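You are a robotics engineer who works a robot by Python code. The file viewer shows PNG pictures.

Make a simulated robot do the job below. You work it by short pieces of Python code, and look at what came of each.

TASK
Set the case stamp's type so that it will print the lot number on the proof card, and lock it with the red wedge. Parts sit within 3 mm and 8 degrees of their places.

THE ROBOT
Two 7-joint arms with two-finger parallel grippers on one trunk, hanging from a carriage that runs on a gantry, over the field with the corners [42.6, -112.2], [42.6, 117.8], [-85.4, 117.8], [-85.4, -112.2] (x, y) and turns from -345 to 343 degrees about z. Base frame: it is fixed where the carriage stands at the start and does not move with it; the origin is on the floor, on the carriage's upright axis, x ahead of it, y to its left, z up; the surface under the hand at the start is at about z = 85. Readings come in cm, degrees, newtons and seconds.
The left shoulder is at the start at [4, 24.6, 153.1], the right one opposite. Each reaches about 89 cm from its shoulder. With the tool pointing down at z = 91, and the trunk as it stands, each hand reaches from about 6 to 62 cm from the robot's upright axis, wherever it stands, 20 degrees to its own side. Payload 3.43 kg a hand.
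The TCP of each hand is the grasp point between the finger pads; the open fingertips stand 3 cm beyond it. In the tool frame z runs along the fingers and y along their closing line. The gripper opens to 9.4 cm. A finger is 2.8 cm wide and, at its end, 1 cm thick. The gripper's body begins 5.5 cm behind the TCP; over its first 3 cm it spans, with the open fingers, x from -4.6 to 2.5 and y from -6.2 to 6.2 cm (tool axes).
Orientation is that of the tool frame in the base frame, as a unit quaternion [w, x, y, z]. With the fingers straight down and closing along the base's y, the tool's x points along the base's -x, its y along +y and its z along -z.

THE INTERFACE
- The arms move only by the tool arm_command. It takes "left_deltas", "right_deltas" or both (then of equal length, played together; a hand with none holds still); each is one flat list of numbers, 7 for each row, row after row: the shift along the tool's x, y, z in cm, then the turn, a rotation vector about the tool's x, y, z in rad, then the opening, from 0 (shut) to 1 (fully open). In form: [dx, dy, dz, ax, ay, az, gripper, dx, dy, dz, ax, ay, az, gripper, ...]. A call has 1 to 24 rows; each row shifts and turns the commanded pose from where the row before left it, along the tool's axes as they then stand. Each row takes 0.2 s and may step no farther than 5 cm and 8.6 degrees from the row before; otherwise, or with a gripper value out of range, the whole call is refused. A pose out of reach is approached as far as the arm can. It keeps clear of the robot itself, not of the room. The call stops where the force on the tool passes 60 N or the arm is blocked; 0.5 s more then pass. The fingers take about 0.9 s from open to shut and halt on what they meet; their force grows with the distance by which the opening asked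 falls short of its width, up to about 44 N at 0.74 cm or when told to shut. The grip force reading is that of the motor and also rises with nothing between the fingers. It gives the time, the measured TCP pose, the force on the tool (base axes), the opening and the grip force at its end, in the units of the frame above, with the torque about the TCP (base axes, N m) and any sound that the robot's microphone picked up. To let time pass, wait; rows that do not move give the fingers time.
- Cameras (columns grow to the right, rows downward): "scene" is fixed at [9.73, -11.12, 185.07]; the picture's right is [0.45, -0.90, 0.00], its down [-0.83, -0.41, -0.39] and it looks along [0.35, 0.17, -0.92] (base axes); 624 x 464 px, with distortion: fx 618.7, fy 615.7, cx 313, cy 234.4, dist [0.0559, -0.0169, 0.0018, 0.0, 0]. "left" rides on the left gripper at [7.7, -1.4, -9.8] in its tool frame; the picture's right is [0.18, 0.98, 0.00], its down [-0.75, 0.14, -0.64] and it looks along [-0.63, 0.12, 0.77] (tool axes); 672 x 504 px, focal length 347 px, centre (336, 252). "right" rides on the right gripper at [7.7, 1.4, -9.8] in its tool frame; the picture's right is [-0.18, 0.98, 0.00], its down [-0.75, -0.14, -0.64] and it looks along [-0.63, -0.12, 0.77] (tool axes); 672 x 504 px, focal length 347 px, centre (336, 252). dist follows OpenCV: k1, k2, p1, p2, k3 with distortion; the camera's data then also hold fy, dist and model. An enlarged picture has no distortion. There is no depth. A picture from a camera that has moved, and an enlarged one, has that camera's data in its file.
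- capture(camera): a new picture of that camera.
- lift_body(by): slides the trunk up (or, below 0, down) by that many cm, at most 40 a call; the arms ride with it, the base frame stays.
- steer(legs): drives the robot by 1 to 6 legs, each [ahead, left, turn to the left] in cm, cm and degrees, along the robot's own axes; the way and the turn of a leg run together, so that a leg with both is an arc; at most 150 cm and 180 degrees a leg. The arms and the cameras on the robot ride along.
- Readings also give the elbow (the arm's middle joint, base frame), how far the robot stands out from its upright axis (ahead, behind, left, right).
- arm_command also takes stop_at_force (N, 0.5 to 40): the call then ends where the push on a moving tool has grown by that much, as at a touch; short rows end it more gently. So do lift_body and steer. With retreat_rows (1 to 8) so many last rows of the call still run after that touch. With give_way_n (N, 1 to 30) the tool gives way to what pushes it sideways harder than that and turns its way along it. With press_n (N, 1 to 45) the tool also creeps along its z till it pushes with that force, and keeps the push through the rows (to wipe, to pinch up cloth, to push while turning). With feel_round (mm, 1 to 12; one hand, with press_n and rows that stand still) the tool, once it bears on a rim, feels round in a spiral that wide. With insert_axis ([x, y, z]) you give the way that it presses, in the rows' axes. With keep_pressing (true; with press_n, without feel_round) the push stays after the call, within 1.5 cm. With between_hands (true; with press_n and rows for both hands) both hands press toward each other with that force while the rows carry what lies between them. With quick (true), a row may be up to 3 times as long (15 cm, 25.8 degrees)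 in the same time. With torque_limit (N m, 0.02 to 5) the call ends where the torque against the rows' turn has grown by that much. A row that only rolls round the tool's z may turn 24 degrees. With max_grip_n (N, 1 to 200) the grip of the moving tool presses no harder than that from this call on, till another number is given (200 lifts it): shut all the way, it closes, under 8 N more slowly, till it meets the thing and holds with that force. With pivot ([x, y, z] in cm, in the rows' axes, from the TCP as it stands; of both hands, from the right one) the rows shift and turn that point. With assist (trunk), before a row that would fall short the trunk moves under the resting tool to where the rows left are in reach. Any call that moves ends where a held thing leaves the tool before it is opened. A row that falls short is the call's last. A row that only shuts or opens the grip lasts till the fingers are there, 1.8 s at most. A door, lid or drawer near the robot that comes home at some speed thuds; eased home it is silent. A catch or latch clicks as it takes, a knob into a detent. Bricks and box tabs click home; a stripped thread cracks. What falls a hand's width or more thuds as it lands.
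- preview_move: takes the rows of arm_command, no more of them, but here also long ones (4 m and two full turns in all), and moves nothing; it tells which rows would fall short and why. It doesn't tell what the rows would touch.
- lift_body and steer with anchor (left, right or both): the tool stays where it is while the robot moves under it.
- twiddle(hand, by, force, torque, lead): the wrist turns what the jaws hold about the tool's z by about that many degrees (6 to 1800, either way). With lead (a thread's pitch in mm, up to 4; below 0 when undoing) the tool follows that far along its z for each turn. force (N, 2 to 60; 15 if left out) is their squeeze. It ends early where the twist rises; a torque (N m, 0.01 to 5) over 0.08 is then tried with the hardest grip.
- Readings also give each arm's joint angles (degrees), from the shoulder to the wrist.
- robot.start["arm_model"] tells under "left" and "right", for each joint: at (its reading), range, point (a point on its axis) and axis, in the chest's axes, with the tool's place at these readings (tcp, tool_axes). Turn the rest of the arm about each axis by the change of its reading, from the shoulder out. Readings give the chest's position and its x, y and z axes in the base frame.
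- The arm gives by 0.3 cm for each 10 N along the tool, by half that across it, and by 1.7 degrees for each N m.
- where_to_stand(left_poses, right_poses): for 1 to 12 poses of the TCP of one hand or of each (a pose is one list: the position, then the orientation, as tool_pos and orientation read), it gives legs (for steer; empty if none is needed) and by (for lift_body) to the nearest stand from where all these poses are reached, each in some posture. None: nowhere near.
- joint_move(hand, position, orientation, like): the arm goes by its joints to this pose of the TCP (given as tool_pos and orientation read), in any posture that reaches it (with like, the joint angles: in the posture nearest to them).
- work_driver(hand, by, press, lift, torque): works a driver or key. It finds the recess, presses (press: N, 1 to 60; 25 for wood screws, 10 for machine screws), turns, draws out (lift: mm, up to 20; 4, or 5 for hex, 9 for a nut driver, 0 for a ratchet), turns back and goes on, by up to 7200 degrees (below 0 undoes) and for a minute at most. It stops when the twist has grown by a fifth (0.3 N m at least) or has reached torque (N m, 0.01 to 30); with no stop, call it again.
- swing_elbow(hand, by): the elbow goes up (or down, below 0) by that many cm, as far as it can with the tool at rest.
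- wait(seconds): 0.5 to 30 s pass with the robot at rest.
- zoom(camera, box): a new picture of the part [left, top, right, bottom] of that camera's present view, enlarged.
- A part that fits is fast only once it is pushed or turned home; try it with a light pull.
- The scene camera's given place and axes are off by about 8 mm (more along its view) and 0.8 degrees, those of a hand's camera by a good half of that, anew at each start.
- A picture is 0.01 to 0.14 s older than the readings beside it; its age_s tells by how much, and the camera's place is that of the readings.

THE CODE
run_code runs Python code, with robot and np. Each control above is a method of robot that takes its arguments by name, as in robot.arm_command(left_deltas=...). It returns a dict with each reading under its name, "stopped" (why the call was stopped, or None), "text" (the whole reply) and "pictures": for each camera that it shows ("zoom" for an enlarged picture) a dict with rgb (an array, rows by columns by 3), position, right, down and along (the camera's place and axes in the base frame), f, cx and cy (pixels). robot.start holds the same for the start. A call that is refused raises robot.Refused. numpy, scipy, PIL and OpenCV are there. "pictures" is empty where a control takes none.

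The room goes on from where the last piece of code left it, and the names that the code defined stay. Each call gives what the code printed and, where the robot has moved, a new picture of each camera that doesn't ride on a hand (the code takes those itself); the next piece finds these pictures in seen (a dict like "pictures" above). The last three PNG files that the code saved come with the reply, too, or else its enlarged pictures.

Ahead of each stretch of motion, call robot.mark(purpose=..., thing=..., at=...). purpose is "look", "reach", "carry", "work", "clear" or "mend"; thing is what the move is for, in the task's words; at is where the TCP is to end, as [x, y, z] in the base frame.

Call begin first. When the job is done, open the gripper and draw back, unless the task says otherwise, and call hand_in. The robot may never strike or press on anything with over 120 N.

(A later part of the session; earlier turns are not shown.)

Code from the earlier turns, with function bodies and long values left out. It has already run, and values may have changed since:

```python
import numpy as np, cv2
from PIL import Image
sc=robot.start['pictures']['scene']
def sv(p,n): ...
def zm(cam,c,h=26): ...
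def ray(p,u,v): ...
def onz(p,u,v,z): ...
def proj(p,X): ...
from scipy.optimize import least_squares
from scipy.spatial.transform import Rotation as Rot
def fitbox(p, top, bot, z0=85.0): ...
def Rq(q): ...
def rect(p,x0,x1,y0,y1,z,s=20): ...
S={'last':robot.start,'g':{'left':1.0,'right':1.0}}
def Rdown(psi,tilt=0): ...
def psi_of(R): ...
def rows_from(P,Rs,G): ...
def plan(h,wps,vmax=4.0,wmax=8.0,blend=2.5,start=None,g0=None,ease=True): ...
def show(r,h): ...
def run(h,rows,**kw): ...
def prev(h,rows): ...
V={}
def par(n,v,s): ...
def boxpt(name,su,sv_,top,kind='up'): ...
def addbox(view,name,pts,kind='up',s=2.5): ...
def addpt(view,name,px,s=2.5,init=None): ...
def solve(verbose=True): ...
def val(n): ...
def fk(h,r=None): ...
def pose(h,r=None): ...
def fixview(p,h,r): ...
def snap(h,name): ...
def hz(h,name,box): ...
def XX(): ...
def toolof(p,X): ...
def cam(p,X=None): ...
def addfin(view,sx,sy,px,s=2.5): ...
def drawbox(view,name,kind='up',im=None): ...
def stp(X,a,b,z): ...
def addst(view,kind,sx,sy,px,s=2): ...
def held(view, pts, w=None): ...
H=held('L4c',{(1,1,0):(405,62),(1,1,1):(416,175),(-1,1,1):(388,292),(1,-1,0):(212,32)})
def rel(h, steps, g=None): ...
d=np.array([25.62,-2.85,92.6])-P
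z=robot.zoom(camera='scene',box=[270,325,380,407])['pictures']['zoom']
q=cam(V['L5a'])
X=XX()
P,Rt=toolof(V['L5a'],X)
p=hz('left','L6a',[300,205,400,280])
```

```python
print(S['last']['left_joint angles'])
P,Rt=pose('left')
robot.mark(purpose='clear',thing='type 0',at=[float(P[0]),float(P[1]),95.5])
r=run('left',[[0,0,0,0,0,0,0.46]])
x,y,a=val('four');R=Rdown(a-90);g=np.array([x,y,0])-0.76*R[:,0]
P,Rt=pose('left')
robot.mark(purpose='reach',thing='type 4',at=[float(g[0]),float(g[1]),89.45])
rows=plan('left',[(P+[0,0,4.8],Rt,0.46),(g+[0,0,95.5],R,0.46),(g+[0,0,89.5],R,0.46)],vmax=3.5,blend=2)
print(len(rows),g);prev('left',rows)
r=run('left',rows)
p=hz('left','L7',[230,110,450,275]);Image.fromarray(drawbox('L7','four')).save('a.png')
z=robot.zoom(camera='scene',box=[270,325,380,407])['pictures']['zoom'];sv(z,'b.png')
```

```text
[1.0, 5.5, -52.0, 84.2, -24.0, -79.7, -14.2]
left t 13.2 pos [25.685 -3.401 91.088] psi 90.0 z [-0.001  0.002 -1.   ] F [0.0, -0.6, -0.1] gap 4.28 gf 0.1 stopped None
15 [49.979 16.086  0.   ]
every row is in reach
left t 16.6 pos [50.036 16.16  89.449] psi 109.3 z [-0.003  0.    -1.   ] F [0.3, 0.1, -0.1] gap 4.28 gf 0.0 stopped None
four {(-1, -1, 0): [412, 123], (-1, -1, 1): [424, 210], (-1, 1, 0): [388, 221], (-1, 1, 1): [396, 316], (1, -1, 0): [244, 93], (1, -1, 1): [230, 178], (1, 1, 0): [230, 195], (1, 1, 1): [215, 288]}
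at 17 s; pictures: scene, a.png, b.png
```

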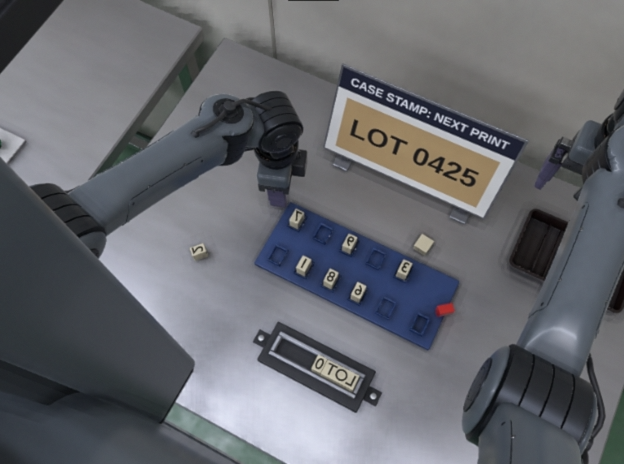

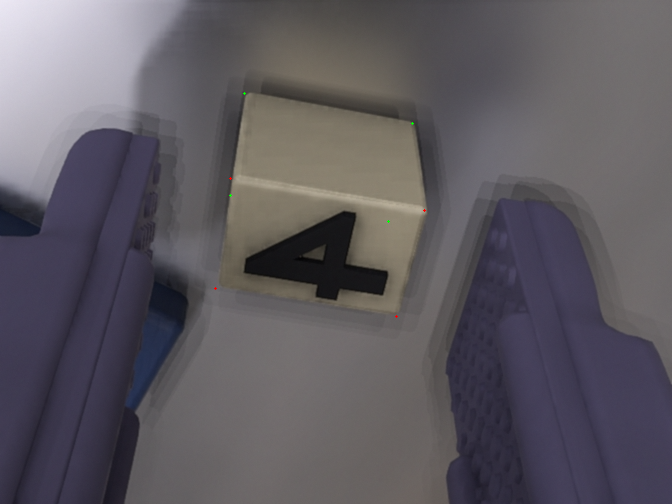

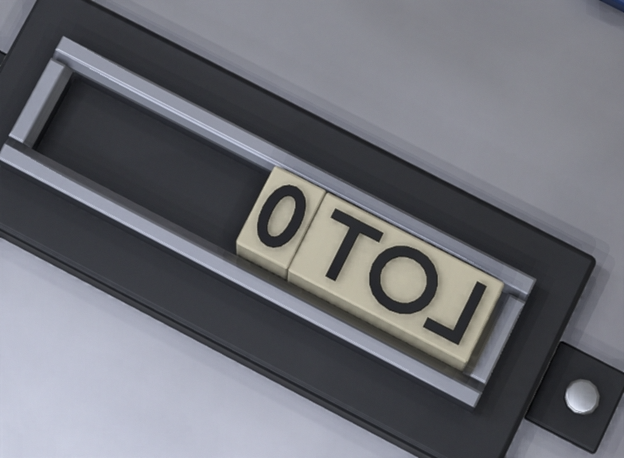

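```python
addbox('L7','four',{(-1,-1,1):(426,210),(-1,1,1):(398,314),(1,1,1):(218,286),(1,-1,1):(234,176),(-1,-1,0):(414,123),(1,-1,0):(246,92)},s=1.8)
addfin('L7',1,-1,(159,139));addfin('L7',1,1,(501,199));addfin('L7',-1,1,(447,370))
solve(['zt','dim','four','two','stamp'])
P,Rt=toolof(V['L7'],XX());print(P, Rt.T@(np.r_[val('four')[:2],val('zt')[0]+val('dim')[2]]-P))
print(S['last']['left_joint angles'])
P,Rt=pose('left');R=Rdown(270)
rows=plan('left',[(P+[0,0,3],Rt,0),(P+[-3,-1,7],Rdown(125),0),([29,0.5,96.5],Rdown(255),0),([25.62,-1.15,94],R,0)],vmax=3.5,wmax=8.3,blend=2,g0=0)
print(len(rows));prev('left',rows)
```

```text
zt [84.701] +- [0.146]
dim [2.374 1.563 2.541] +- [0.01  0.011 0.023]
four [ 49.75   16.802 199.329] +- [0.057 0.058 0.396]
two [ 33.553  22.881 -42.055] +- [0.059 0.07  0.701]
stamp [25.622 -3.47  -0.032] +- [0.054 0.087 0.123]
rms 0.51 []
[50.021 16.184 89.427] [ 0.67  -0.046  2.185]
[20.5, 2.9, -16.0, 53.3, -25.5, -70.8, -32.4]
23
every row is in reach
at 17 s; pictures: scene
```

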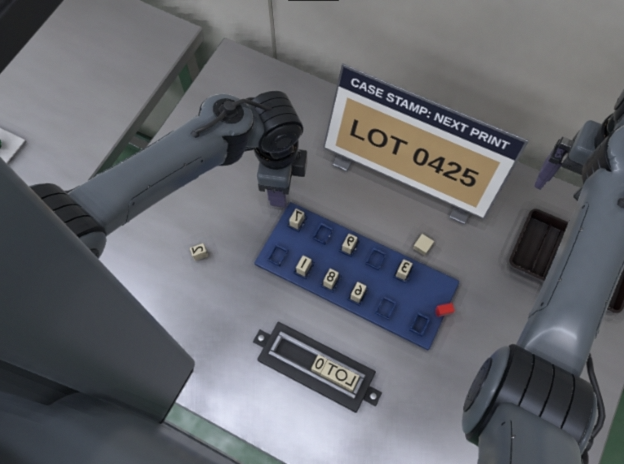

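```python
r=run('left',[[-0.1,-0.04,0.1,0,0,0,0.38],[0,0,0,0,0,0,0.0]])
if 2.1<r['left_finger_gap']<2.5:
    P,Rt=pose('left');R=Rdown(270)
    robot.mark(purpose='carry',thing='type 4',at=[25.62,-1.6,91.0])
    rows=plan('left',[(P+[0,0,3],Rt,0),(P+[-3,-1,7],Rdown(125),0),([28,0.3,96.3],Rdown(260),0),([25.62,-1.2,93.6],R,0)],vmax=3.5,wmax=8.3,blend=2,g0=0)
    r=run('left',rows);print(r['left_joint angles'])
    p=snap('left','L8');sv(p,'a.png');p=hz('left','L8a',[230,110,450,275]);sv(p,'b.png');p=hz('left','L8b',[250,0,450,150]);sv(p,'c.png')
```

```text
left t 18.1 pos [50.05  16.018 89.3  ] psi 109.3 z [-0.003 -0.    -1.   ] F [-0.2, -0.5, 0.2] gap 2.3 gf 16.3 stopped None
left t 23.2 pos [25.554 -1.319 93.588] psi 270.3 z [ 0.002  0.    -1.   ] F [-0.1, 0.3, -0.9] gap 2.29 gf 21.6 stopped None
[-7.9, -2.7, -52.5, 87.5, 57.0, -80.5, 85.8]
at 23 s; pictures: scene, a.png, b.png, c.png
```

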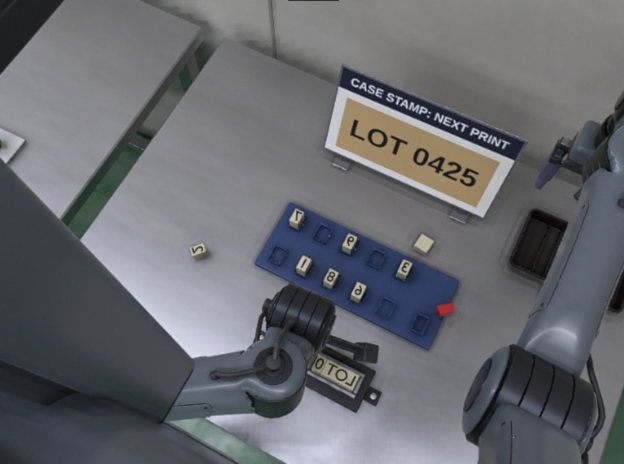

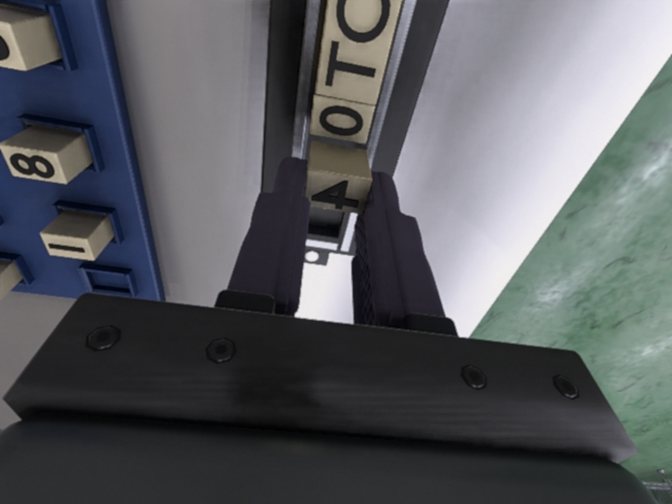

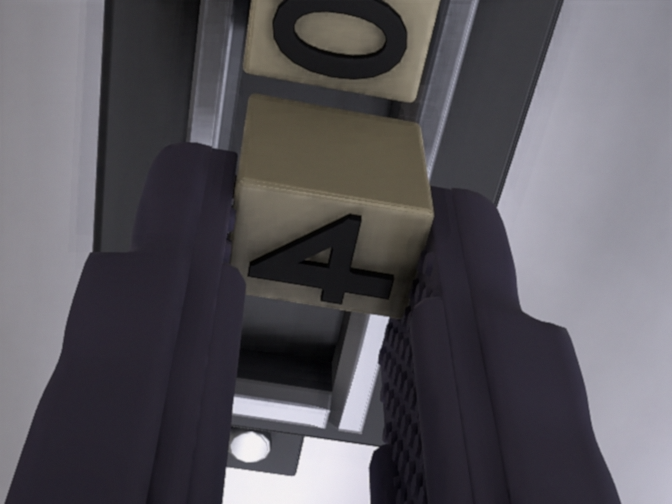

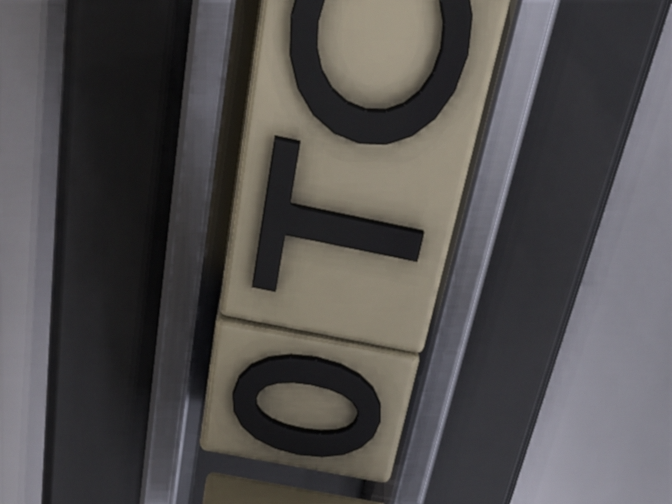

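```python
addst('L8b','lot',1,1,(219,316),2.5);addst('L8b','lot',-1,1,(421,352),2.5)
solve(['left','zt','dim','stamp','lot','sdim',V['L8b']['stop']])
X=XX();zt=stp(X,0,0,X['dim'][2])[2];q=cam(V['L8b'])
print([onz(q,*u,zt) for u in[(219,316),(421,352),(199,448),(389,484)]])
H=held('L8a',{(1,1,0):(421,123),(1,1,1):(434,212),(-1,1,1):(404,318),(1,-1,0):(249,93),(1,-1,1):(239,181)})
P,Rt=toolof(V['L8a'],X);print(P,pose('left')[0],'near face',P+Rt@(H[:3]+[X['dim'][1]/2,0,0]),zt)
```

```text
left [ 0.148  0.088  0.405 -0.181 -0.14   0.008] +- [0.037 0.057 0.081 0.182 0.137 0.103]
zt [84.806] +- [0.101]
dim [2.37  1.561 2.537] +- [0.01  0.011 0.022]
stamp [25.624 -3.389 -0.07 ] +- [0.037 0.04  0.11 ]
sdim [7.393 1.934 1.233 0.254 0.271 1.665 1.197] +- [0.021 0.011 0.009 0.014 0.073 0.082 0.072]
lot [-1.279 -6.683] +- [0.023 0.027]
stop_left_23.2 [-0.021 -0.02  -0.004 -0.003  0.007 -0.012] +- [0.039 0.049 0.049 0.08  0.08  0.08 ]
rms 0.51 []
[array([26.813, -4.639, 89.008]), array([24.443, -4.691, 89.008]), array([26.826, -3.076, 89.008]), array([24.424, -3.072, 89.008])]
held [0.783 0.011 1.927 0.355] 0.7783813389149117
[25.479 -1.274 93.565] [25.554 -1.319 93.588] near face [25.48  -2.837 91.637] 89.00807396685057
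at 23 s; pictures: none, as the robot has not moved
```

```python
r=run('left',rel('left',[[0.1,0.05,-0.6],[0.04,0.03,-0.6],[0,0,-0.5],[0,0,-0.45],[0,0,-0.35],[0,-0.14,-0.03],[0,-0.12,-0.03],[0,-0.1,-0.05],[0,-0.06,-0.08]]),stop_at_force=4)
p=hz('left','L9',[230,100,450,265]);sv(p,'a.png')
```

```text
left t 25.3 pos [25.619 -1.552 90.882] psi 270.2 z [ 0.002  0.002 -1.   ] F [0.6, 0.0, -0.4] gap 2.29 gf 21.7 stopped None
at 25 s; pictures: scene, a.png
```

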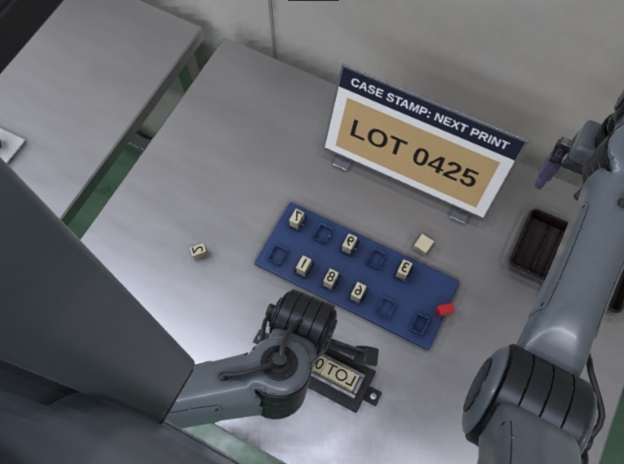

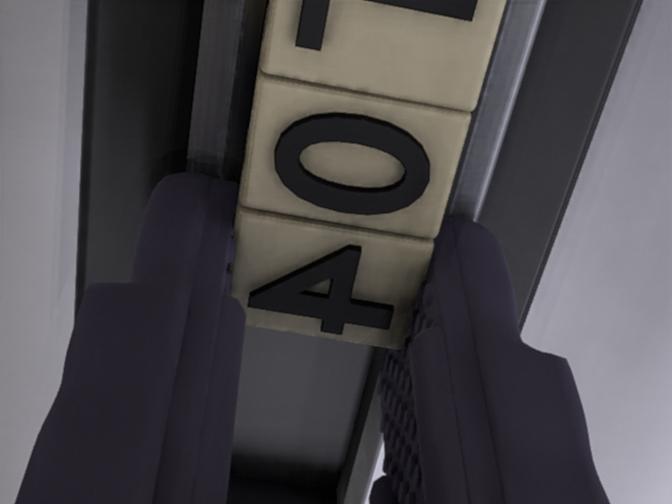

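```python
P,Rt=pose('left')
robot.mark(purpose='clear',thing='type 4',at=[float(P[0]),float(P[1]),95.5])
r=run('left',[[0,0,0,0,0,0,0.46]])
x,y,a=val('two');R=Rdown(a-90);g=np.array([x,y,0])-0.78*R[:,0]
P,Rt=pose('left')
robot.mark(purpose='reach',thing='type 2',at=[float(g[0]),float(g[1]),89.4])
rows=plan('left',[(P+[0,0,4.2],Rt,0.46),(g+[0,0,94.8],R,0.46),(g+[0,0,89.45],R,0.46)],vmax=3.5,blend=2)
print(len(rows),g);prev('left',rows)
r=run('left',rows)
p=hz('left','L10',[230,110,450,275]);Image.fromarray(drawbox('L10','two')).save('a.png')
z=robot.zoom(camera='scene',box=[270,325,380,407])['pictures']['zoom'];sv(z,'b.png')
```

```text
left t 26.0 pos [25.668 -1.607 90.916] psi 270.2 z [ 0.003  0.002 -1.   ] F [0.3, 0.4, -0.2] gap 4.27 gf 0.1 stopped None
13 [34.086 23.488  0.   ]
every row is in reach
left t 29.1 pos [34.081 23.365 89.234] psi 227.8 z [-0.002 -0.003 -1.   ] F [-0.6, 0.4, 0.1] gap 4.27 gf 0.1 stopped None
two {(-1, -1, 0): [421, 133], (-1, -1, 1): [435, 222], (-1, 1, 0): [396, 231], (-1, 1, 1): [405, 328], (1, -1, 0): [252, 103], (1, -1, 1): [240, 189], (1, 1, 0): [237, 205], (1, 1, 1): [224, 299]}
at 29 s; pictures: scene, a.png, b.png
```

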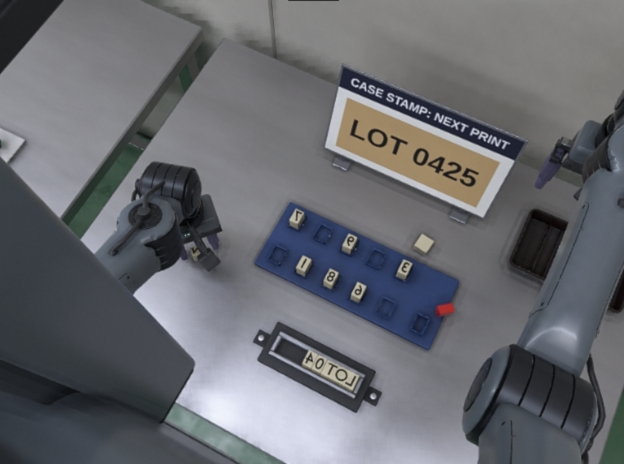

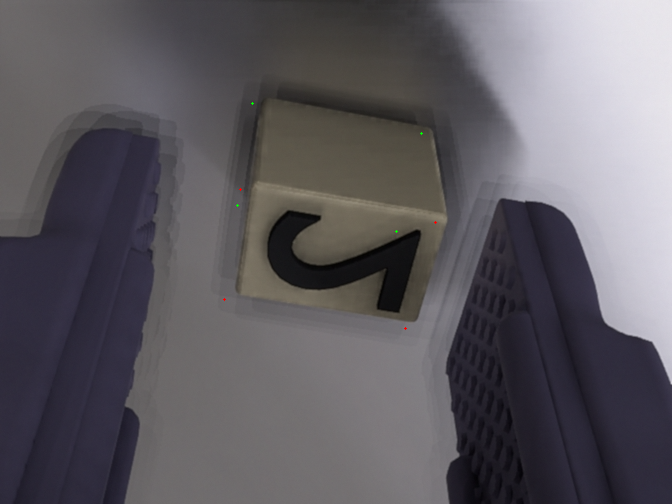

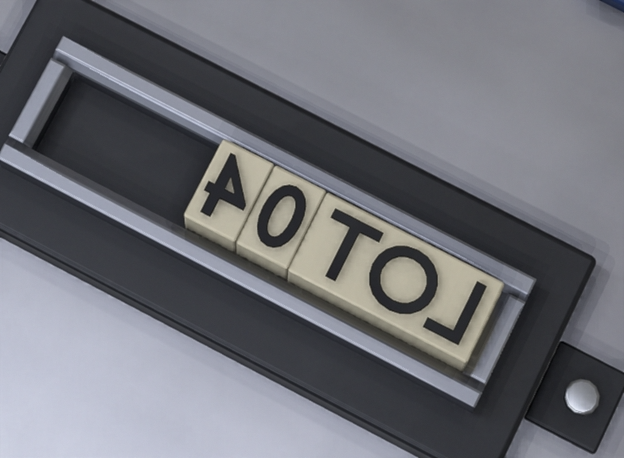

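```python
addbox('L10','two',{(-1,-1,1):(448,216),(-1,1,1):(417,324),(1,1,1):(236,293),(1,-1,1):(253,182),(-1,-1,0):(433,127),(1,-1,0):(264,97)},s=1.8)
solve(['zt','two'])
P,Rt=toolof(V['L10'],XX());e=Rt.T@(np.r_[val('two')[:2],val('zt')[0]+val('dim')[2]]-P);print(e,psi_of(Rt))
d=e-[0.78,0,2.0]
r=run('left',[list(d)+[0,0,0,0.38],[0,0,0,0,0,0,0.0]])
if 2.1<r['left_finger_gap']<2.5:
    P,Rt=pose('left');R=Rdown(270)
    robot.mark(purpose='carry',thing='type 2',at=[25.62,0.05,91.0])
    rows=plan('left',[(P+[0,0,5.5],Rt,0),([25.9,1.5,95.3],R,0),([25.62,0.4,93.6],R,0)],vmax=3.5,wmax=8.3,blend=2,g0=0)
    r=run('left',rows);print(r['left_joint angles'])
    p=hz('left','L11a',[230,110,450,275]);sv(p,'b.png');p=hz('left','L11b',[250,0,450,150]);sv(p,'c.png')
```

```text
zt [84.817] +- [0.092]
two [ 33.492  22.915 -42.292] +- [0.048 0.041 0.378]
rms 0.51 []
[0.799 0.179 1.872] 227.8049621288894
left t 30.6 pos [34.026 23.566 89.401] psi 227.8 z [ 0.    -0.002 -1.   ] F [0.1, 0.9, 0.2] gap 2.33 gf 16.4 stopped None
left t 33.3 pos [25.639  0.383 93.75 ] psi 269.9 z [-0.002 -0.004 -1.   ] F [0.3, -1.3, 0.5] gap 2.3 gf 21.6 stopped None
[-9.0, -1.6, -50.4, 89.7, 57.9, -80.9, 82.3]
at 33 s; pictures: scene, b.png, c.png
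```

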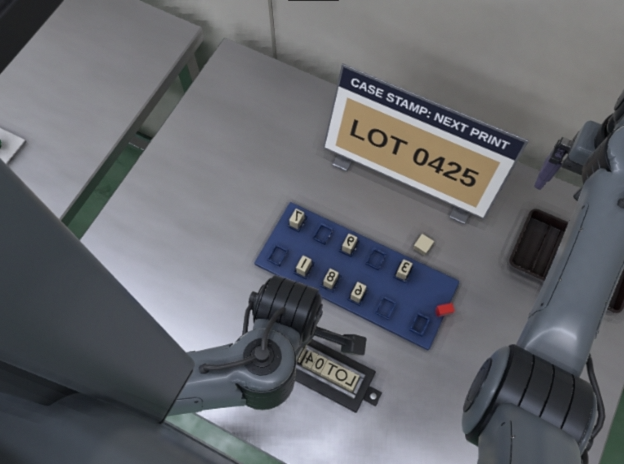

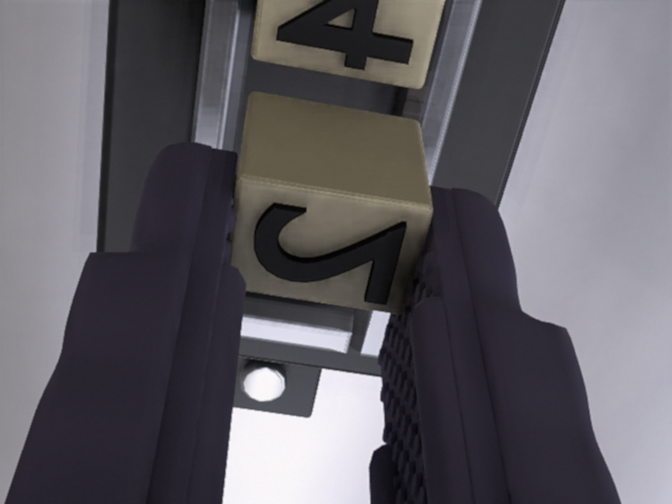

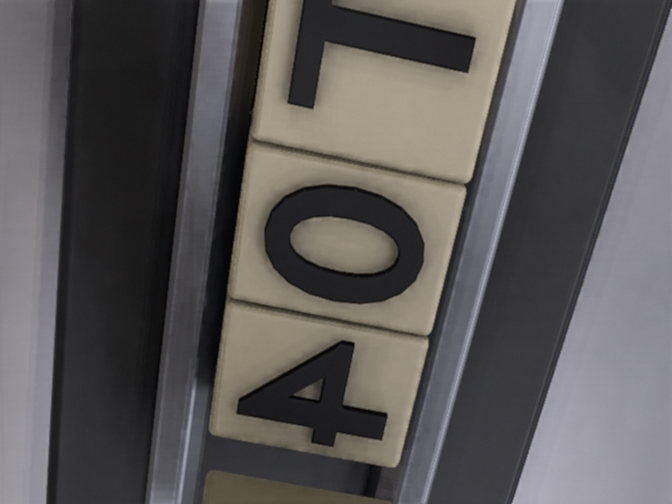

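```python
addst('L11b','lot',1,1,(250,138),2.5);addst('L11b','lot',-1,1,(470,183),2.5)
solve(['zt','dim','stamp',V['L11b']['stop']])
X=XX();zt=stp(X,0,0,X['dim'][2])[2];q=cam(V['L11b'])
c=[onz(q,*u,zt) for u in[(250,138),(470,183),(208,435),(398,469)]];print(c)
H=held('L11a',{(1,1,0):(421,120),(1,1,1):(433,206),(-1,1,1):(402,313),(1,-1,0):(249,90),(1,-1,1):(238,175)})
P,Rt=toolof(V['L11a'],X);nf=P+Rt@(H[:3]+[X['dim'][1]/2,0,0]);d=(c[2]+c[3])/2-nf;print(P,pose('left')[0],'near face',nf,d)
assert abs(d[0])<.3 and -0.6<d[1]<-0.1 and -3.1<d[2]<-2.3
a=np.array([d[0],d[1]+0.3,0])
st=[a*.7+[0,0,(d[2]+0.15+1.3)/2],a*.3+[0,0,(d[2]+0.15+1.3)/2],[0,0,-0.5],[0,0,-0.45],[0,0,-0.35],[0,-0.14,-0.03],[0,-0.12,-0.03],[0,-0.1,-0.05],[0,-0.06,-0.08]]
r=run('left',rel('left',st),stop_at_force=4)
p=hz('left','L12',[230,100,450,265]);sv(p,'a.png')
```

```text
zt [84.788] +- [0.09]
dim [2.371 1.563 2.538] +- [0.009 0.01  0.021]
stamp [25.625 -3.436  0.044] +- [0.031 0.034 0.106]
stop_left_33.3 [-0.047  0.043 -0.001  0.009  0.009 -0.013] +- [0.035 0.041 0.049 0.08  0.08  0.08 ]
rms 0.51 []
[array([26.838, -4.713, 88.977]), array([24.427, -4.729, 88.977]), array([26.84 , -1.49 , 88.977]), array([24.43 , -1.496, 88.977])]
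held [ 0.797 -0.002  2.032 -0.169] 1.047288409705459
[25.61   0.439 93.722] [25.639  0.383 93.75 ] near face [25.605 -1.146 91.695] [ 0.03  -0.347 -2.718]
left t 35.4 pos [25.676  0.031 90.984] psi 269.9 z [-0.001 -0.002 -1.   ] F [1.0, 2.4, 0.4] gap 2.3 gf 20.9 stopped None
at 35 s; pictures: scene, a.png
```

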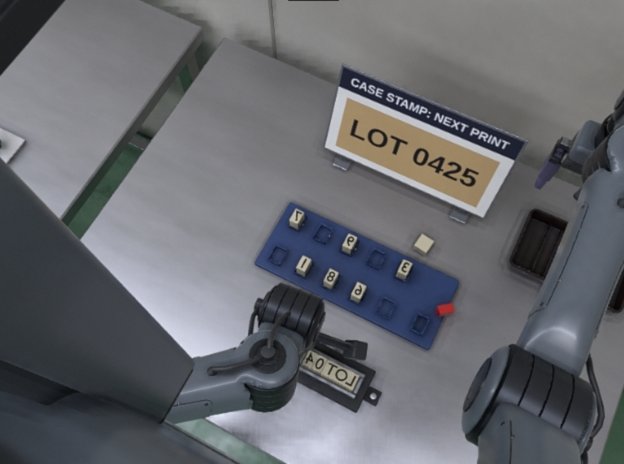

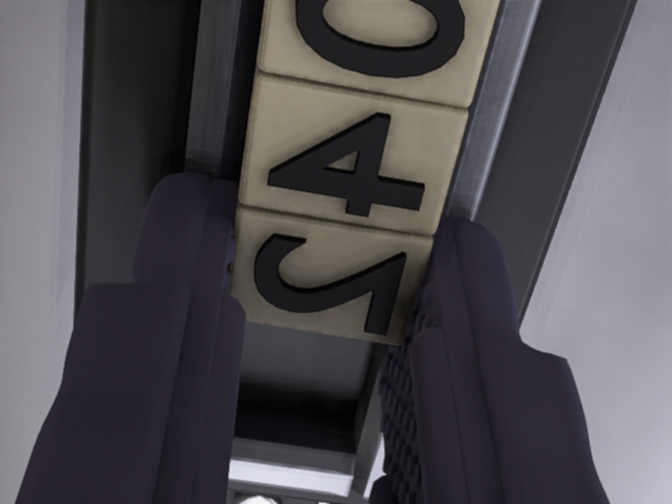

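```python
def sz(name,box):
    p=robot.zoom(camera='scene',box=[int(b) for b in box])['pictures']['zoom'];p['hand']='scene';p['poses']={h:pose(h) for h in('left','right')};V[name]=p;return p
p=sz('Sh2',[240,275,390,387]);Image.fromarray(p['rgb']).resize((1248,916),Image.BICUBIC).save('a.png')
p=sz('Scard',[310,50,540,235]);Image.fromarray(p['rgb']).resize((p['rgb'].shape[1]*2,p['rgb'].shape[0]*2),Image.BICUBIC).save('b.png')
print(p['rgb'].shape)
X=XX();q=cam(sc|{'hand':'scene'})
for n,px in dict(nearedge1=(178,403),nearedge2=(280,461),leftfar=(222,38),left2=(100,210)).items(): print(n,onz(q,*px,84.8))
```

```text
(458, 624, 3)
nearedge1 [10.886 13.159 84.8  ]
nearedge2 [10.721 -4.948 84.8  ]
leftfar [74.815 42.906 84.8  ]
left2 [32.673 42.865 84.8  ]
at 35 s; pictures: a.png, b.png
```

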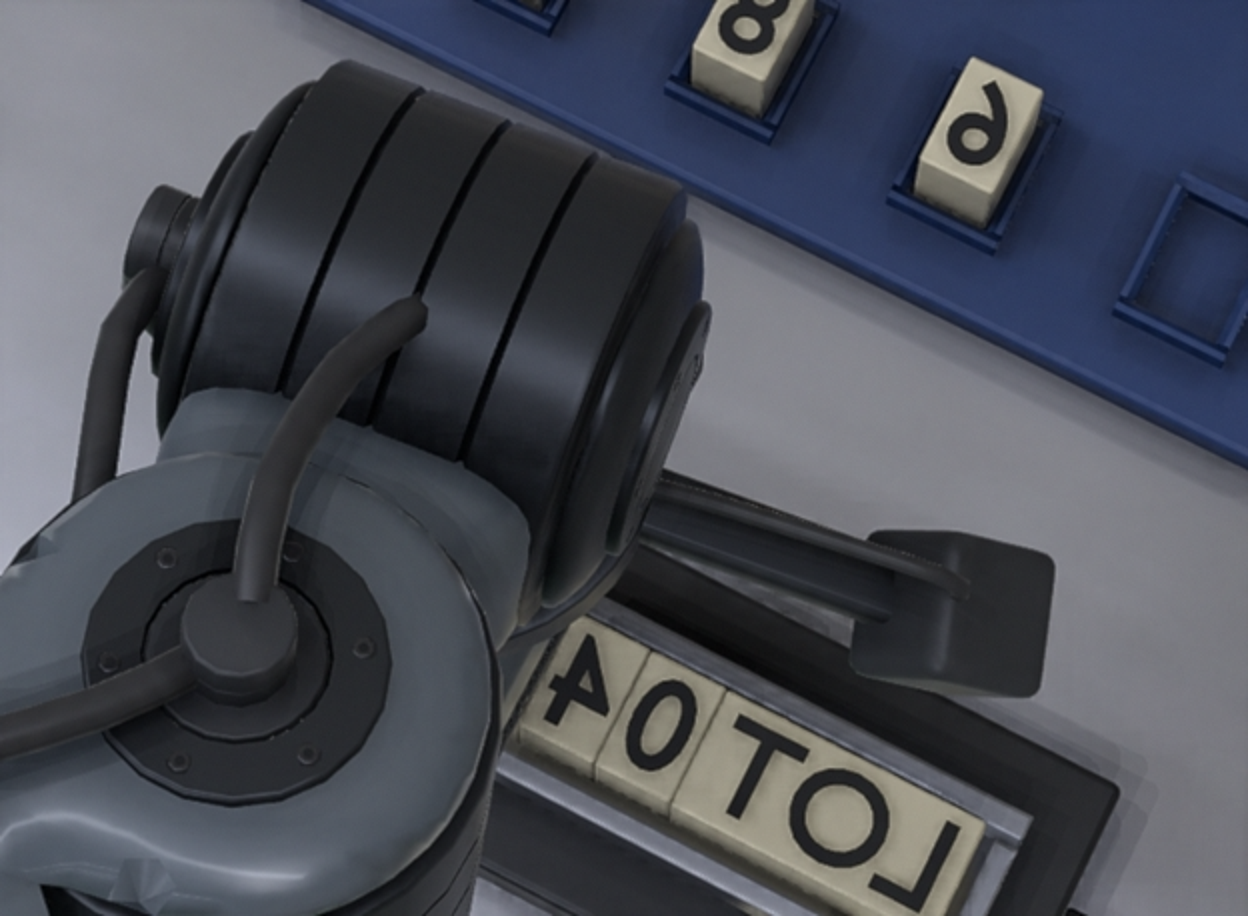

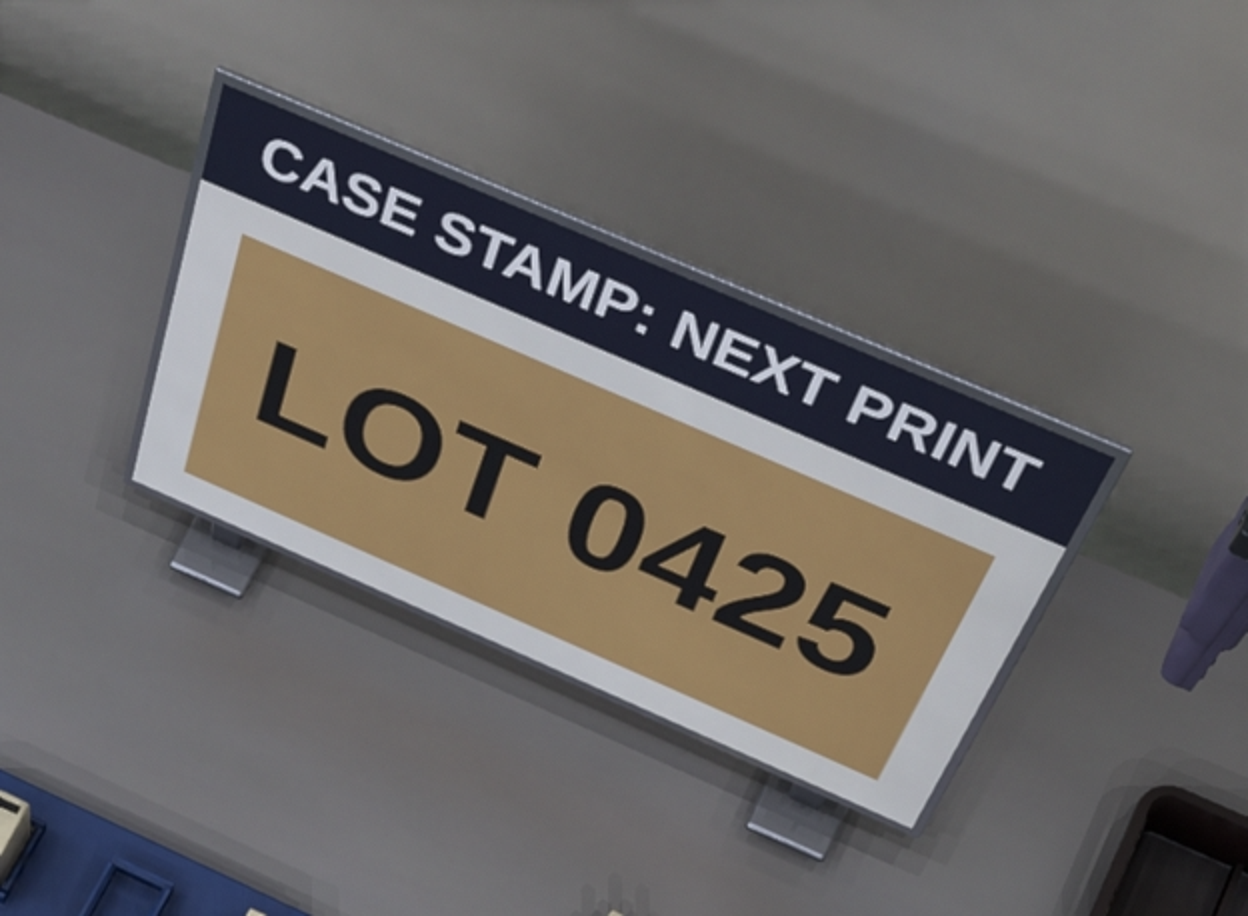

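```python
for n,s_,others,init in[('oBL',(185,471),[('L1',(541,202)),('L0',(119,113))],[62,11,87]),('oTL',(243,235),[('L1',(658,397)),('L0',(60,219))],[65,11,95]),('wBL',(134,478),[('L1',(564,170)),('L0',(149,106))],[62,13,86]),('oBR',(878,780),[('R0',(489,66))],[62,-15,87]),('oTR',(995,557),[('R0',(541,171))],[65,-15,95]),('wBR',(910,828),[('R0',(460,61))],[62,-17,86])]:
    addpt('Scard',n,np.array(s_)/2-.25,1,init)
    for v,px in others: addpt(v,n,px,1)
solve(['right','oBL','oTL','wBL','oBR','oTR','wBR','five','zt'])
Cp=np.array([val(n) for n in['oBL','oTL','wBL','oBR','oTR','wBR']]);c0=Cp.mean(0);nrm=np.linalg.svd(Cp-c0)[2][2];nrm*=-np.sign(nrm[0]);print(c0,nrm)
q=cam(V['Scard'])
for px in[(218,67),(1132,451)]:
    o,d=ray(q,*(np.array(px)/2));print('top',o+d*((c0-o)@nrm)/(d@nrm))
for px in[(172,567),(240,597),(748,827),(822,859)]: print('foot',onz(q,*(np.array(px)/2),85.1))
# outline of housing: draw tool-frame grid points in two scene views
def ov(view,P,Rt,pts):
    q=cam(V[view]);im=cv2.resize(V[view]['rgb'],None,fx=2,fy=2,interpolation=cv2.INTER_CUBIC)
    for t in pts:
        u=(proj(q,P+Rt@np.array(t,float))*2+.5).astype(int);cv2.circle(im,tuple(u),3,(255,255,0),-1);cv2.putText(im,'%g,%g,%g'%tuple(t),tuple(u+[4,-4]),0,.45,(255,255,0),1)
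    return im
pts=[(7.7,-1.4,-9.8),(10,-1.8,-9.8),(10,-1.8,-12),(-4.6,-6.2,-5.5),(2.5,-6.2,-5.5),(-4.6,-6.2,-8.5),(-7,0,-9),(-7,0,-13),(0,0,-19),(-4.6,0,-19)]
Image.fromarray(ov('Sh1',*V['L1']['tool'],pts)).save('a.png');Image.fromarray(ov('Sh2',*pose('left'),pts)).save('b.png')
```

```text
right [-0.407  0.199  0.348  0.007 -0.166  0.139] +- [0.092 0.087 0.135 0.295 0.316 0.176]
zt [84.797] +- [0.087]
five [ 52.341 -10.212  -8.596] +- [0.048 0.049 0.5  ]
oBL [61.026 11.031 89.172] +- [0.096 0.056 0.145]
oTL [64.705 11.033 98.898] +- [0.085 0.055 0.099]
wBL [60.575 12.873 87.836] +- [0.097 0.059 0.154]
oBR [ 61.23  -15.367  88.864] +- [0.183 0.079 0.365]
oTR [ 64.853 -15.315  98.798] +- [0.17  0.08  0.252]
wBR [ 60.863 -17.094  87.332] +- [0.192 0.078 0.402]
rms 0.49 []
[62.209 -2.14  91.817] [-0.94  -0.011  0.342]
top [ 66.559  13.165 104.258]
top [ 66.817 -17.435 103.963]
foot [59.367 10.588 85.1  ]
foot [59.401  7.831 85.1  ]
foot [ 59.435 -12.154  85.1  ]
foot [ 59.493 -14.94   85.1  ]
at 35 s; pictures: a.png, b.png
```

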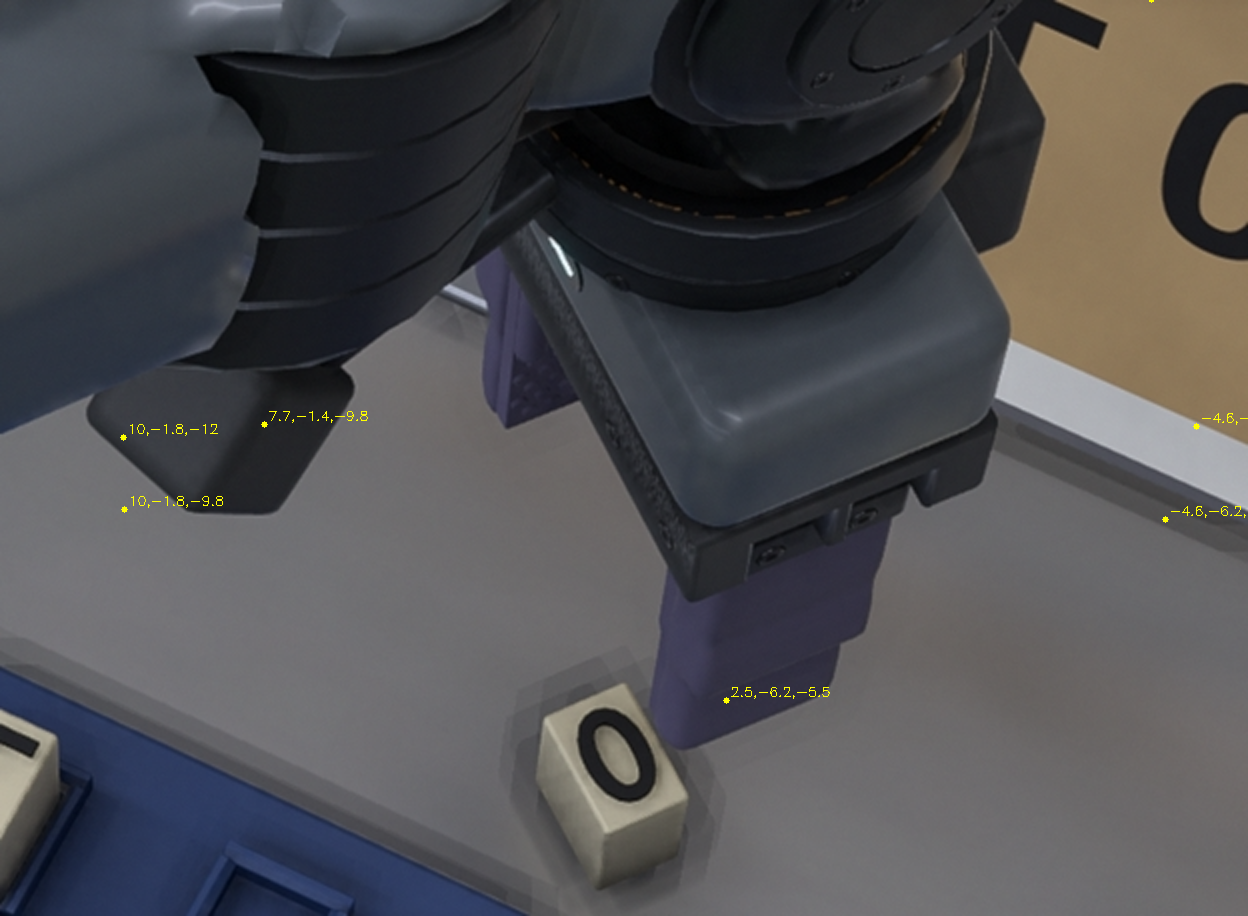

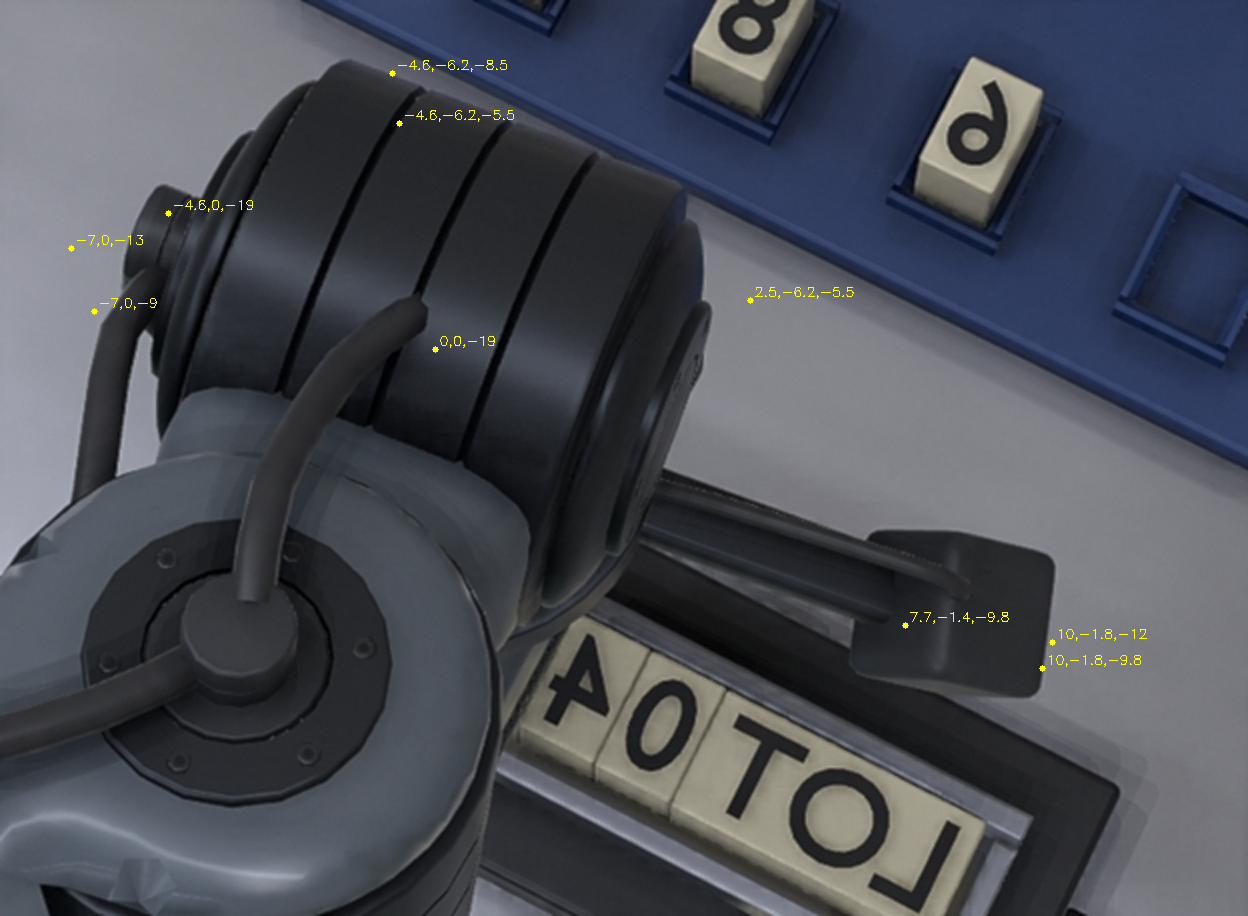

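```python
q=cam(V['Sh1']);P,Rt=V['L1']['tool']
for px in[(1045,120),(1018,235),(997,35),(975,250)]:
    o,d=ray(q,*(np.array(px)/2));o=Rt.T@(o-P);d=Rt.T@d
    print([ (o+d*(y-o[1])/d[1]).round(1).tolist() for y in(-1,-2,-3)])
q=cam(V['L4'])
print([onz(q,*u,84.8).round(1) for u in[(22,0),(70,152),(115,290)]])
q=cam(V['R0']);print('right edge',[onz(q,*u,84.8).round(1) for u in[(55,0),(125,125)]])
q=cam(V['Sw2']);print('wedge',[onz(q,*u,88.4).round(2) for u in[(207,165),(432,118),(471,246),(245,292)]])
def Rflip(udeg,th):
    # closing axis horizontal; tool leaning by th toward u (wrist on the u side), camera on the -u side
    a=np.radians(udeg);t=np.radians(th);u=np.array([np.cos(a),np.sin(a),0]);k=np.array([0,0,1.])
    z=-np.sin(t)*u-np.cos(t)*k;x=-np.cos(t)*u+np.sin(t)*k
    return np.column_stack([x,np.cross(z,x),z])
x,y,a=val('five');u=np.array([np.cos(np.radians(a)),np.sin(np.radians(a)),0]);zt=val('zt')[0]
Rp=Rflip(a,20);Gp=np.array([x,y,zt+0.72])+0.3*u-3*Rp[:,2]
Rs=Rflip(0,-70);Gs=np.array([21.0,-21.5,zt+1.57])-3*Rs[:,2]
print(Gp,Gs)
def q4(R):
    q=Rot.from_matrix(R).as_quat();return [q[3],q[0],q[1],q[2]]
w1=[([55,-15,103],Rflip(a*.6,10),0.5),(Gp+[-0.3,0,7],Rp,0.46),(Gp+[0,0,3],Rp,0.46)]
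rows1=plan('right',w1,vmax=3.5,blend=2);prev('right',rows1)
w2=w1+[(Gp,Rp,.46),(Gp+[-1,0,7],Rp,0),([34,-17,100],Rflip(-4,-25),0),(Gs+[0,0,7],Rs,0),(Gs,Rs,0)]
rows2=plan('right',w2,vmax=3.5,blend=2);print(len(rows2));prev('right',rows2)
print(robot.where_to_stand(right_poses=[list(Gp)+q4(Rp),list(Gs)+q4(Rs),[21,-21.5,89.4]+q4(Rdown(180)),[25.6,1.6,91]+q4(Rdown(90)),[25.6,1.6,91]+q4(Rdown(270))])['text'])
```

```text
[[-4.8, -1.0, -8.7], [-4.0, -2.0, -10.9], [-3.2, -3.0, -13.1]]
[[-4.9, -1.0, -5.2], [-4.0, -2.0, -7.5], [-3.2, -3.0, -9.8]]
[[-3.6, -1.0, -11.9], [-2.8, -2.0, -14.0], [-2.0, -3.0, -16.2]]
[[-4.1, -1.0, -5.2], [-3.3, -2.0, -7.6], [-2.5, -3.0, -9.9]]
[array([10.9,  1.3, 84.8]), array([10.9, -5.9, 84.8]), array([ 10.9, -17.5,  84.8])]
right edge [array([ 51.4, -47.2,  84.8]), array([ 61.1, -47.4,  84.8])]
wedge [array([ 42.56, -16.42,  88.4 ]), array([ 44.07, -18.26,  88.4 ]), array([ 43.01, -19.13,  88.4 ]), array([ 41.51, -17.28,  88.4 ])]
[ 53.652 -10.41   88.336] [ 18.181 -21.5    87.393]
right hand would fall short: row 9, 10 (row 9: the arm is stretched; short by 2.3 cm and 1.0 degrees; the last pose is in reach with the trunk moved by -15.0 cm; with assist the robot looks for a place from which the rows are in reach)
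27
right hand would fall short: row 5 (row 5: the arm is stretched; short by 4.4 cm and 1.0 degrees; another posture of the arm reaches the last pose; with assist the robot looks for a place from which the rows are in reach)
legs: [[15.0, 15.0, 0.0]]
by: -10.0
at 35 s; pictures: scene
```

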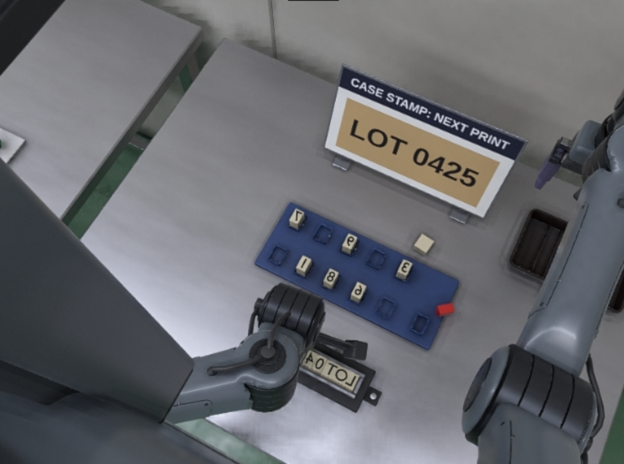

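```python
def longrows(h,wps,dz=0):
    p0,R0=pose(h);return rows_from([p0]+[np.array(w[0],float)+[0,0,dz] for w in wps],[R0]+[w[1] for w in wps],[1]+[w[2] for w in wps])
for dz in(10,12,14):
    print('--',dz)
    base=[(Gp+[-0.3,0,7],Rp,0.46),(Gp,Rp,.46),(Gp+[-1,0,7],Rp,0),([34,-17,100],Rflip(-4,-25),0),(Gs+[0,0,7],Rs,0),(Gs,Rs,0),([20,-21.5,90],Rflip(0,-35),.46),([21,-21.5,89.4],Rdown(180),.46),([21,-21.5,95],Rdown(180),.46)]
    prev('right',longrows('right',base,dz))
    for ps in(90,270):
        try: prev('right',longrows('right',base+[([25.6,1.6,94],Rdown(ps),0),([25.6,1.6,91],Rdown(ps),0)],dz))
        except Exception as e: print(e)
```

```text
-- 10
right hand would fall short: row 5 (row 5: the arm can't take that pose from this posture; short by 15.0 cm and 39.0 degrees; another posture of the arm reaches the last pose; with assist the robot looks for a place from which the rows are in reach)
right hand would fall short: row 5, 10, 11 (row 5: the arm can't take that pose from this posture; short by 15.0 cm and 39.0 degrees; the last pose is in reach with the trunk moved by -20.0 cm; with assist the robot looks for a place from which the rows are in reach)
right hand would fall short: row 5, 10, 11 (row 5: the arm can't take that pose from this posture; short by 15.0 cm and 39.0 degrees; the last pose is in reach with the trunk moved by -20.0 cm; with assist the robot looks for a place from which the rows are in reach)
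-- 12
right hand would fall short: row 5, 6, 7, 8 (row 5: joint 3, 7 at its end (1 is at the shoulder); short by 8.6 cm and 22.0 degrees; another posture of the arm reaches the last pose; with assist the robot looks for a place from which the rows are in reach)
right hand would fall short: row 5, 6, 7, 8, 10, 11 (row 5: joint 3, 7 at its end (1 is at the shoulder); short by 8.6 cm and 22.0 degrees; the last pose is in reach with the trunk moved by -20.0 cm; with assist the robot looks for a place from which the rows are in reach)
right hand would fall short: row 5, 6, 7, 8, 10, 11 (row 5: joint 3, 7 at its end (1 is at the shoulder); short by 8.6 cm and 22.0 degrees; the last pose is in reach with the trunk moved by -20.0 cm; with assist the robot looks for a place from which the rows are in reach)
-- 14
right hand would fall short: row 4, 5 (row 4: joint 6 at its end (1 is at the shoulder); short by 20.3 cm and 45.0 degrees; another posture of the arm reaches the last pose; with assist the robot looks for a place from which the rows are in reach)
right hand would fall short: row 4, 5, 10, 11 (row 4: joint 6 at its end (1 is at the shoulder); short by 20.3 cm and 45.0 degrees; the last pose is in reach with the trunk moved by -15.0 cm; with assist the robot looks for a place from which the rows are in reach)
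right hand would fall short: row 4, 5, 10, 11 (row 4: joint 6 at its end (1 is at the shoulder); short by 20.3 cm and 45.0 degrees; the last pose is in reach with the trunk moved by -15.0 cm; with assist the robot looks for a place from which the rows are in reach)
at 35 s; pictures: scene
```

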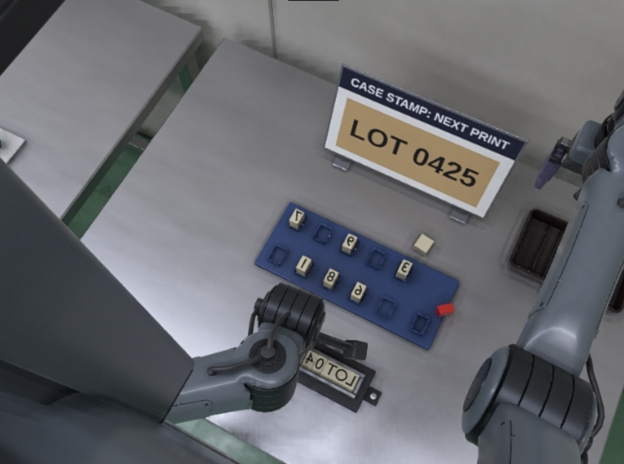

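```python
def fkq(h,q,full=False):
    m=robot.start['arm_model'][h];dq=np.radians(np.array(q)-m['at']);R=np.eye(3);t=np.zeros(3);pts=[]
    for i in range(7):
        o=np.array(m['point'][i]);pts.append(R@o+t)
        Ri=Rot.from_rotvec(dq[i]*np.array(m['axis'][i])).as_matrix();t=t+R@(o-Ri@o);R=R@Ri
    out=(R@np.array(m['tcp'])+t,R@np.array(m['tool_axes']).T)
    return out+(np.array(pts),) if full else out
def ik(h,P,R,chest,q0,wq=0.02):
    rg=np.array(robot.start['arm_model'][h]['range']);mid=rg.mean(1);half=(rg[:,1]-rg[:,0])/2
    def f(q):
        p,A=fkq(h,q);return np.r_[(p+chest-P),np.degrees(Rot.from_matrix(R.T@A).as_rotvec())*.5,wq*(q-q0)*.1,0.1*((q-mid)/half)**3]
    r=least_squares(f,np.clip(q0,rg[:,0]+.1,rg[:,1]-.1),bounds=(rg[:,0],rg[:,1]));return r.x,np.linalg.norm(r.fun[:6])
def trace(h,wps,chest,n=6):
    q=np.array(S['last'][h+'_joint angles']);p0,R0=pose(h);p0=p0+np.array(chest)-S['last']['chest position']
    for w in wps:
        rv=Rot.from_matrix(R0.T@w[1]).as_rotvec();em=0
        for t in np.arange(1,n+1)/n:
            q,e=ik(h,p0+t*(np.array(w[0])-p0),R0@Rot.from_rotvec(rv*t).as_matrix(),np.array(chest),q);em=max(em,e)
        p0,R0=np.array(w[0],float),w[1];print(p0.round(1),q.round(0),'err %.2f'%em,'elbow',(fkq(h,q,True)[2][3]+chest).round(0))
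trace('right',base,[0,0,143.2])
def finerows(h,wps,dz=0,n=24):
    p0,R0=pose(h);W=[(p0,R0,1)]+[(np.array(w[0],float)+[0,0,dz],w[1],w[2]) for w in wps]
    k=max(1,n//len(wps));P=[p0];Q=[R0];G=[1]
    for a,b in zip(W[:-1],W[1:]):
        rv=Rot.from_matrix(a[1].T@b[1]).as_rotvec()
        for t in np.arange(1,k+1)/k:P.append(a[0]+t*(b[0]-a[0]));Q.append(a[1]@Rot.from_rotvec(rv*t).as_matrix());G.append(b[2])
    return rows_from(P,Q,G)
for dz in(7,8,10):
    print(dz);prev('right',finerows('right',base[:6],dz))
```

```text
[ 53.4 -10.4  95.3] [  33.  -10.   -9.   56.   13. -108.   10.] err 0.00 elbow [ 25. -18. 117.]
[ 53.7 -10.4  88.3] [ 38. -11.  -4.  36.   8. -93.  12.] err 0.00 elbow [ 27. -18. 119.]
[ 52.7 -10.4  95.3] [  31.  -10.   -9.   58.   10. -109.   12.] err 0.00 elbow [ 24. -18. 116.]
[ 34. -17. 100.] [ -9.  35. -42. 130.  22. -84.  34.] err 0.00 elbow [  2. -42. 114.]
[ 18.2 -21.5  94.4] [-40.  39. -56. 112.  65.   7.  20.] err 0.01 elbow [-13. -44. 121.]
[ 18.2 -21.5  87.4] [-39.  30. -49.  96.  58.  14.  26.] err 0.00 elbow [-14. -39. 118.]
[ 20.  -21.5  90. ] [-31.  46. -55. 123.  50. -41.  23.] err 0.00 elbow [ -8. -47. 120.]
[ 21.  -21.5  89.4] [-36.   3.   1. 122. -35. -85.  35.] err 0.00 elbow [-13. -26. 114.]
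[ 21.  -21.5  95. ] [-39.  -0.  -2. 132. -17. -94.  18.] err 0.00 elbow [-15. -24. 115.]
7
every row is in reach
8
every row is in reach
10
right hand would fall short: row 17 (row 17: the arm can't take that pose from this posture; short by 1.7 cm and 5.0 degrees; another posture of the arm reaches the last pose; with assist the robot looks for a place from which the rows are in reach)
at 35 s; pictures: scene
```

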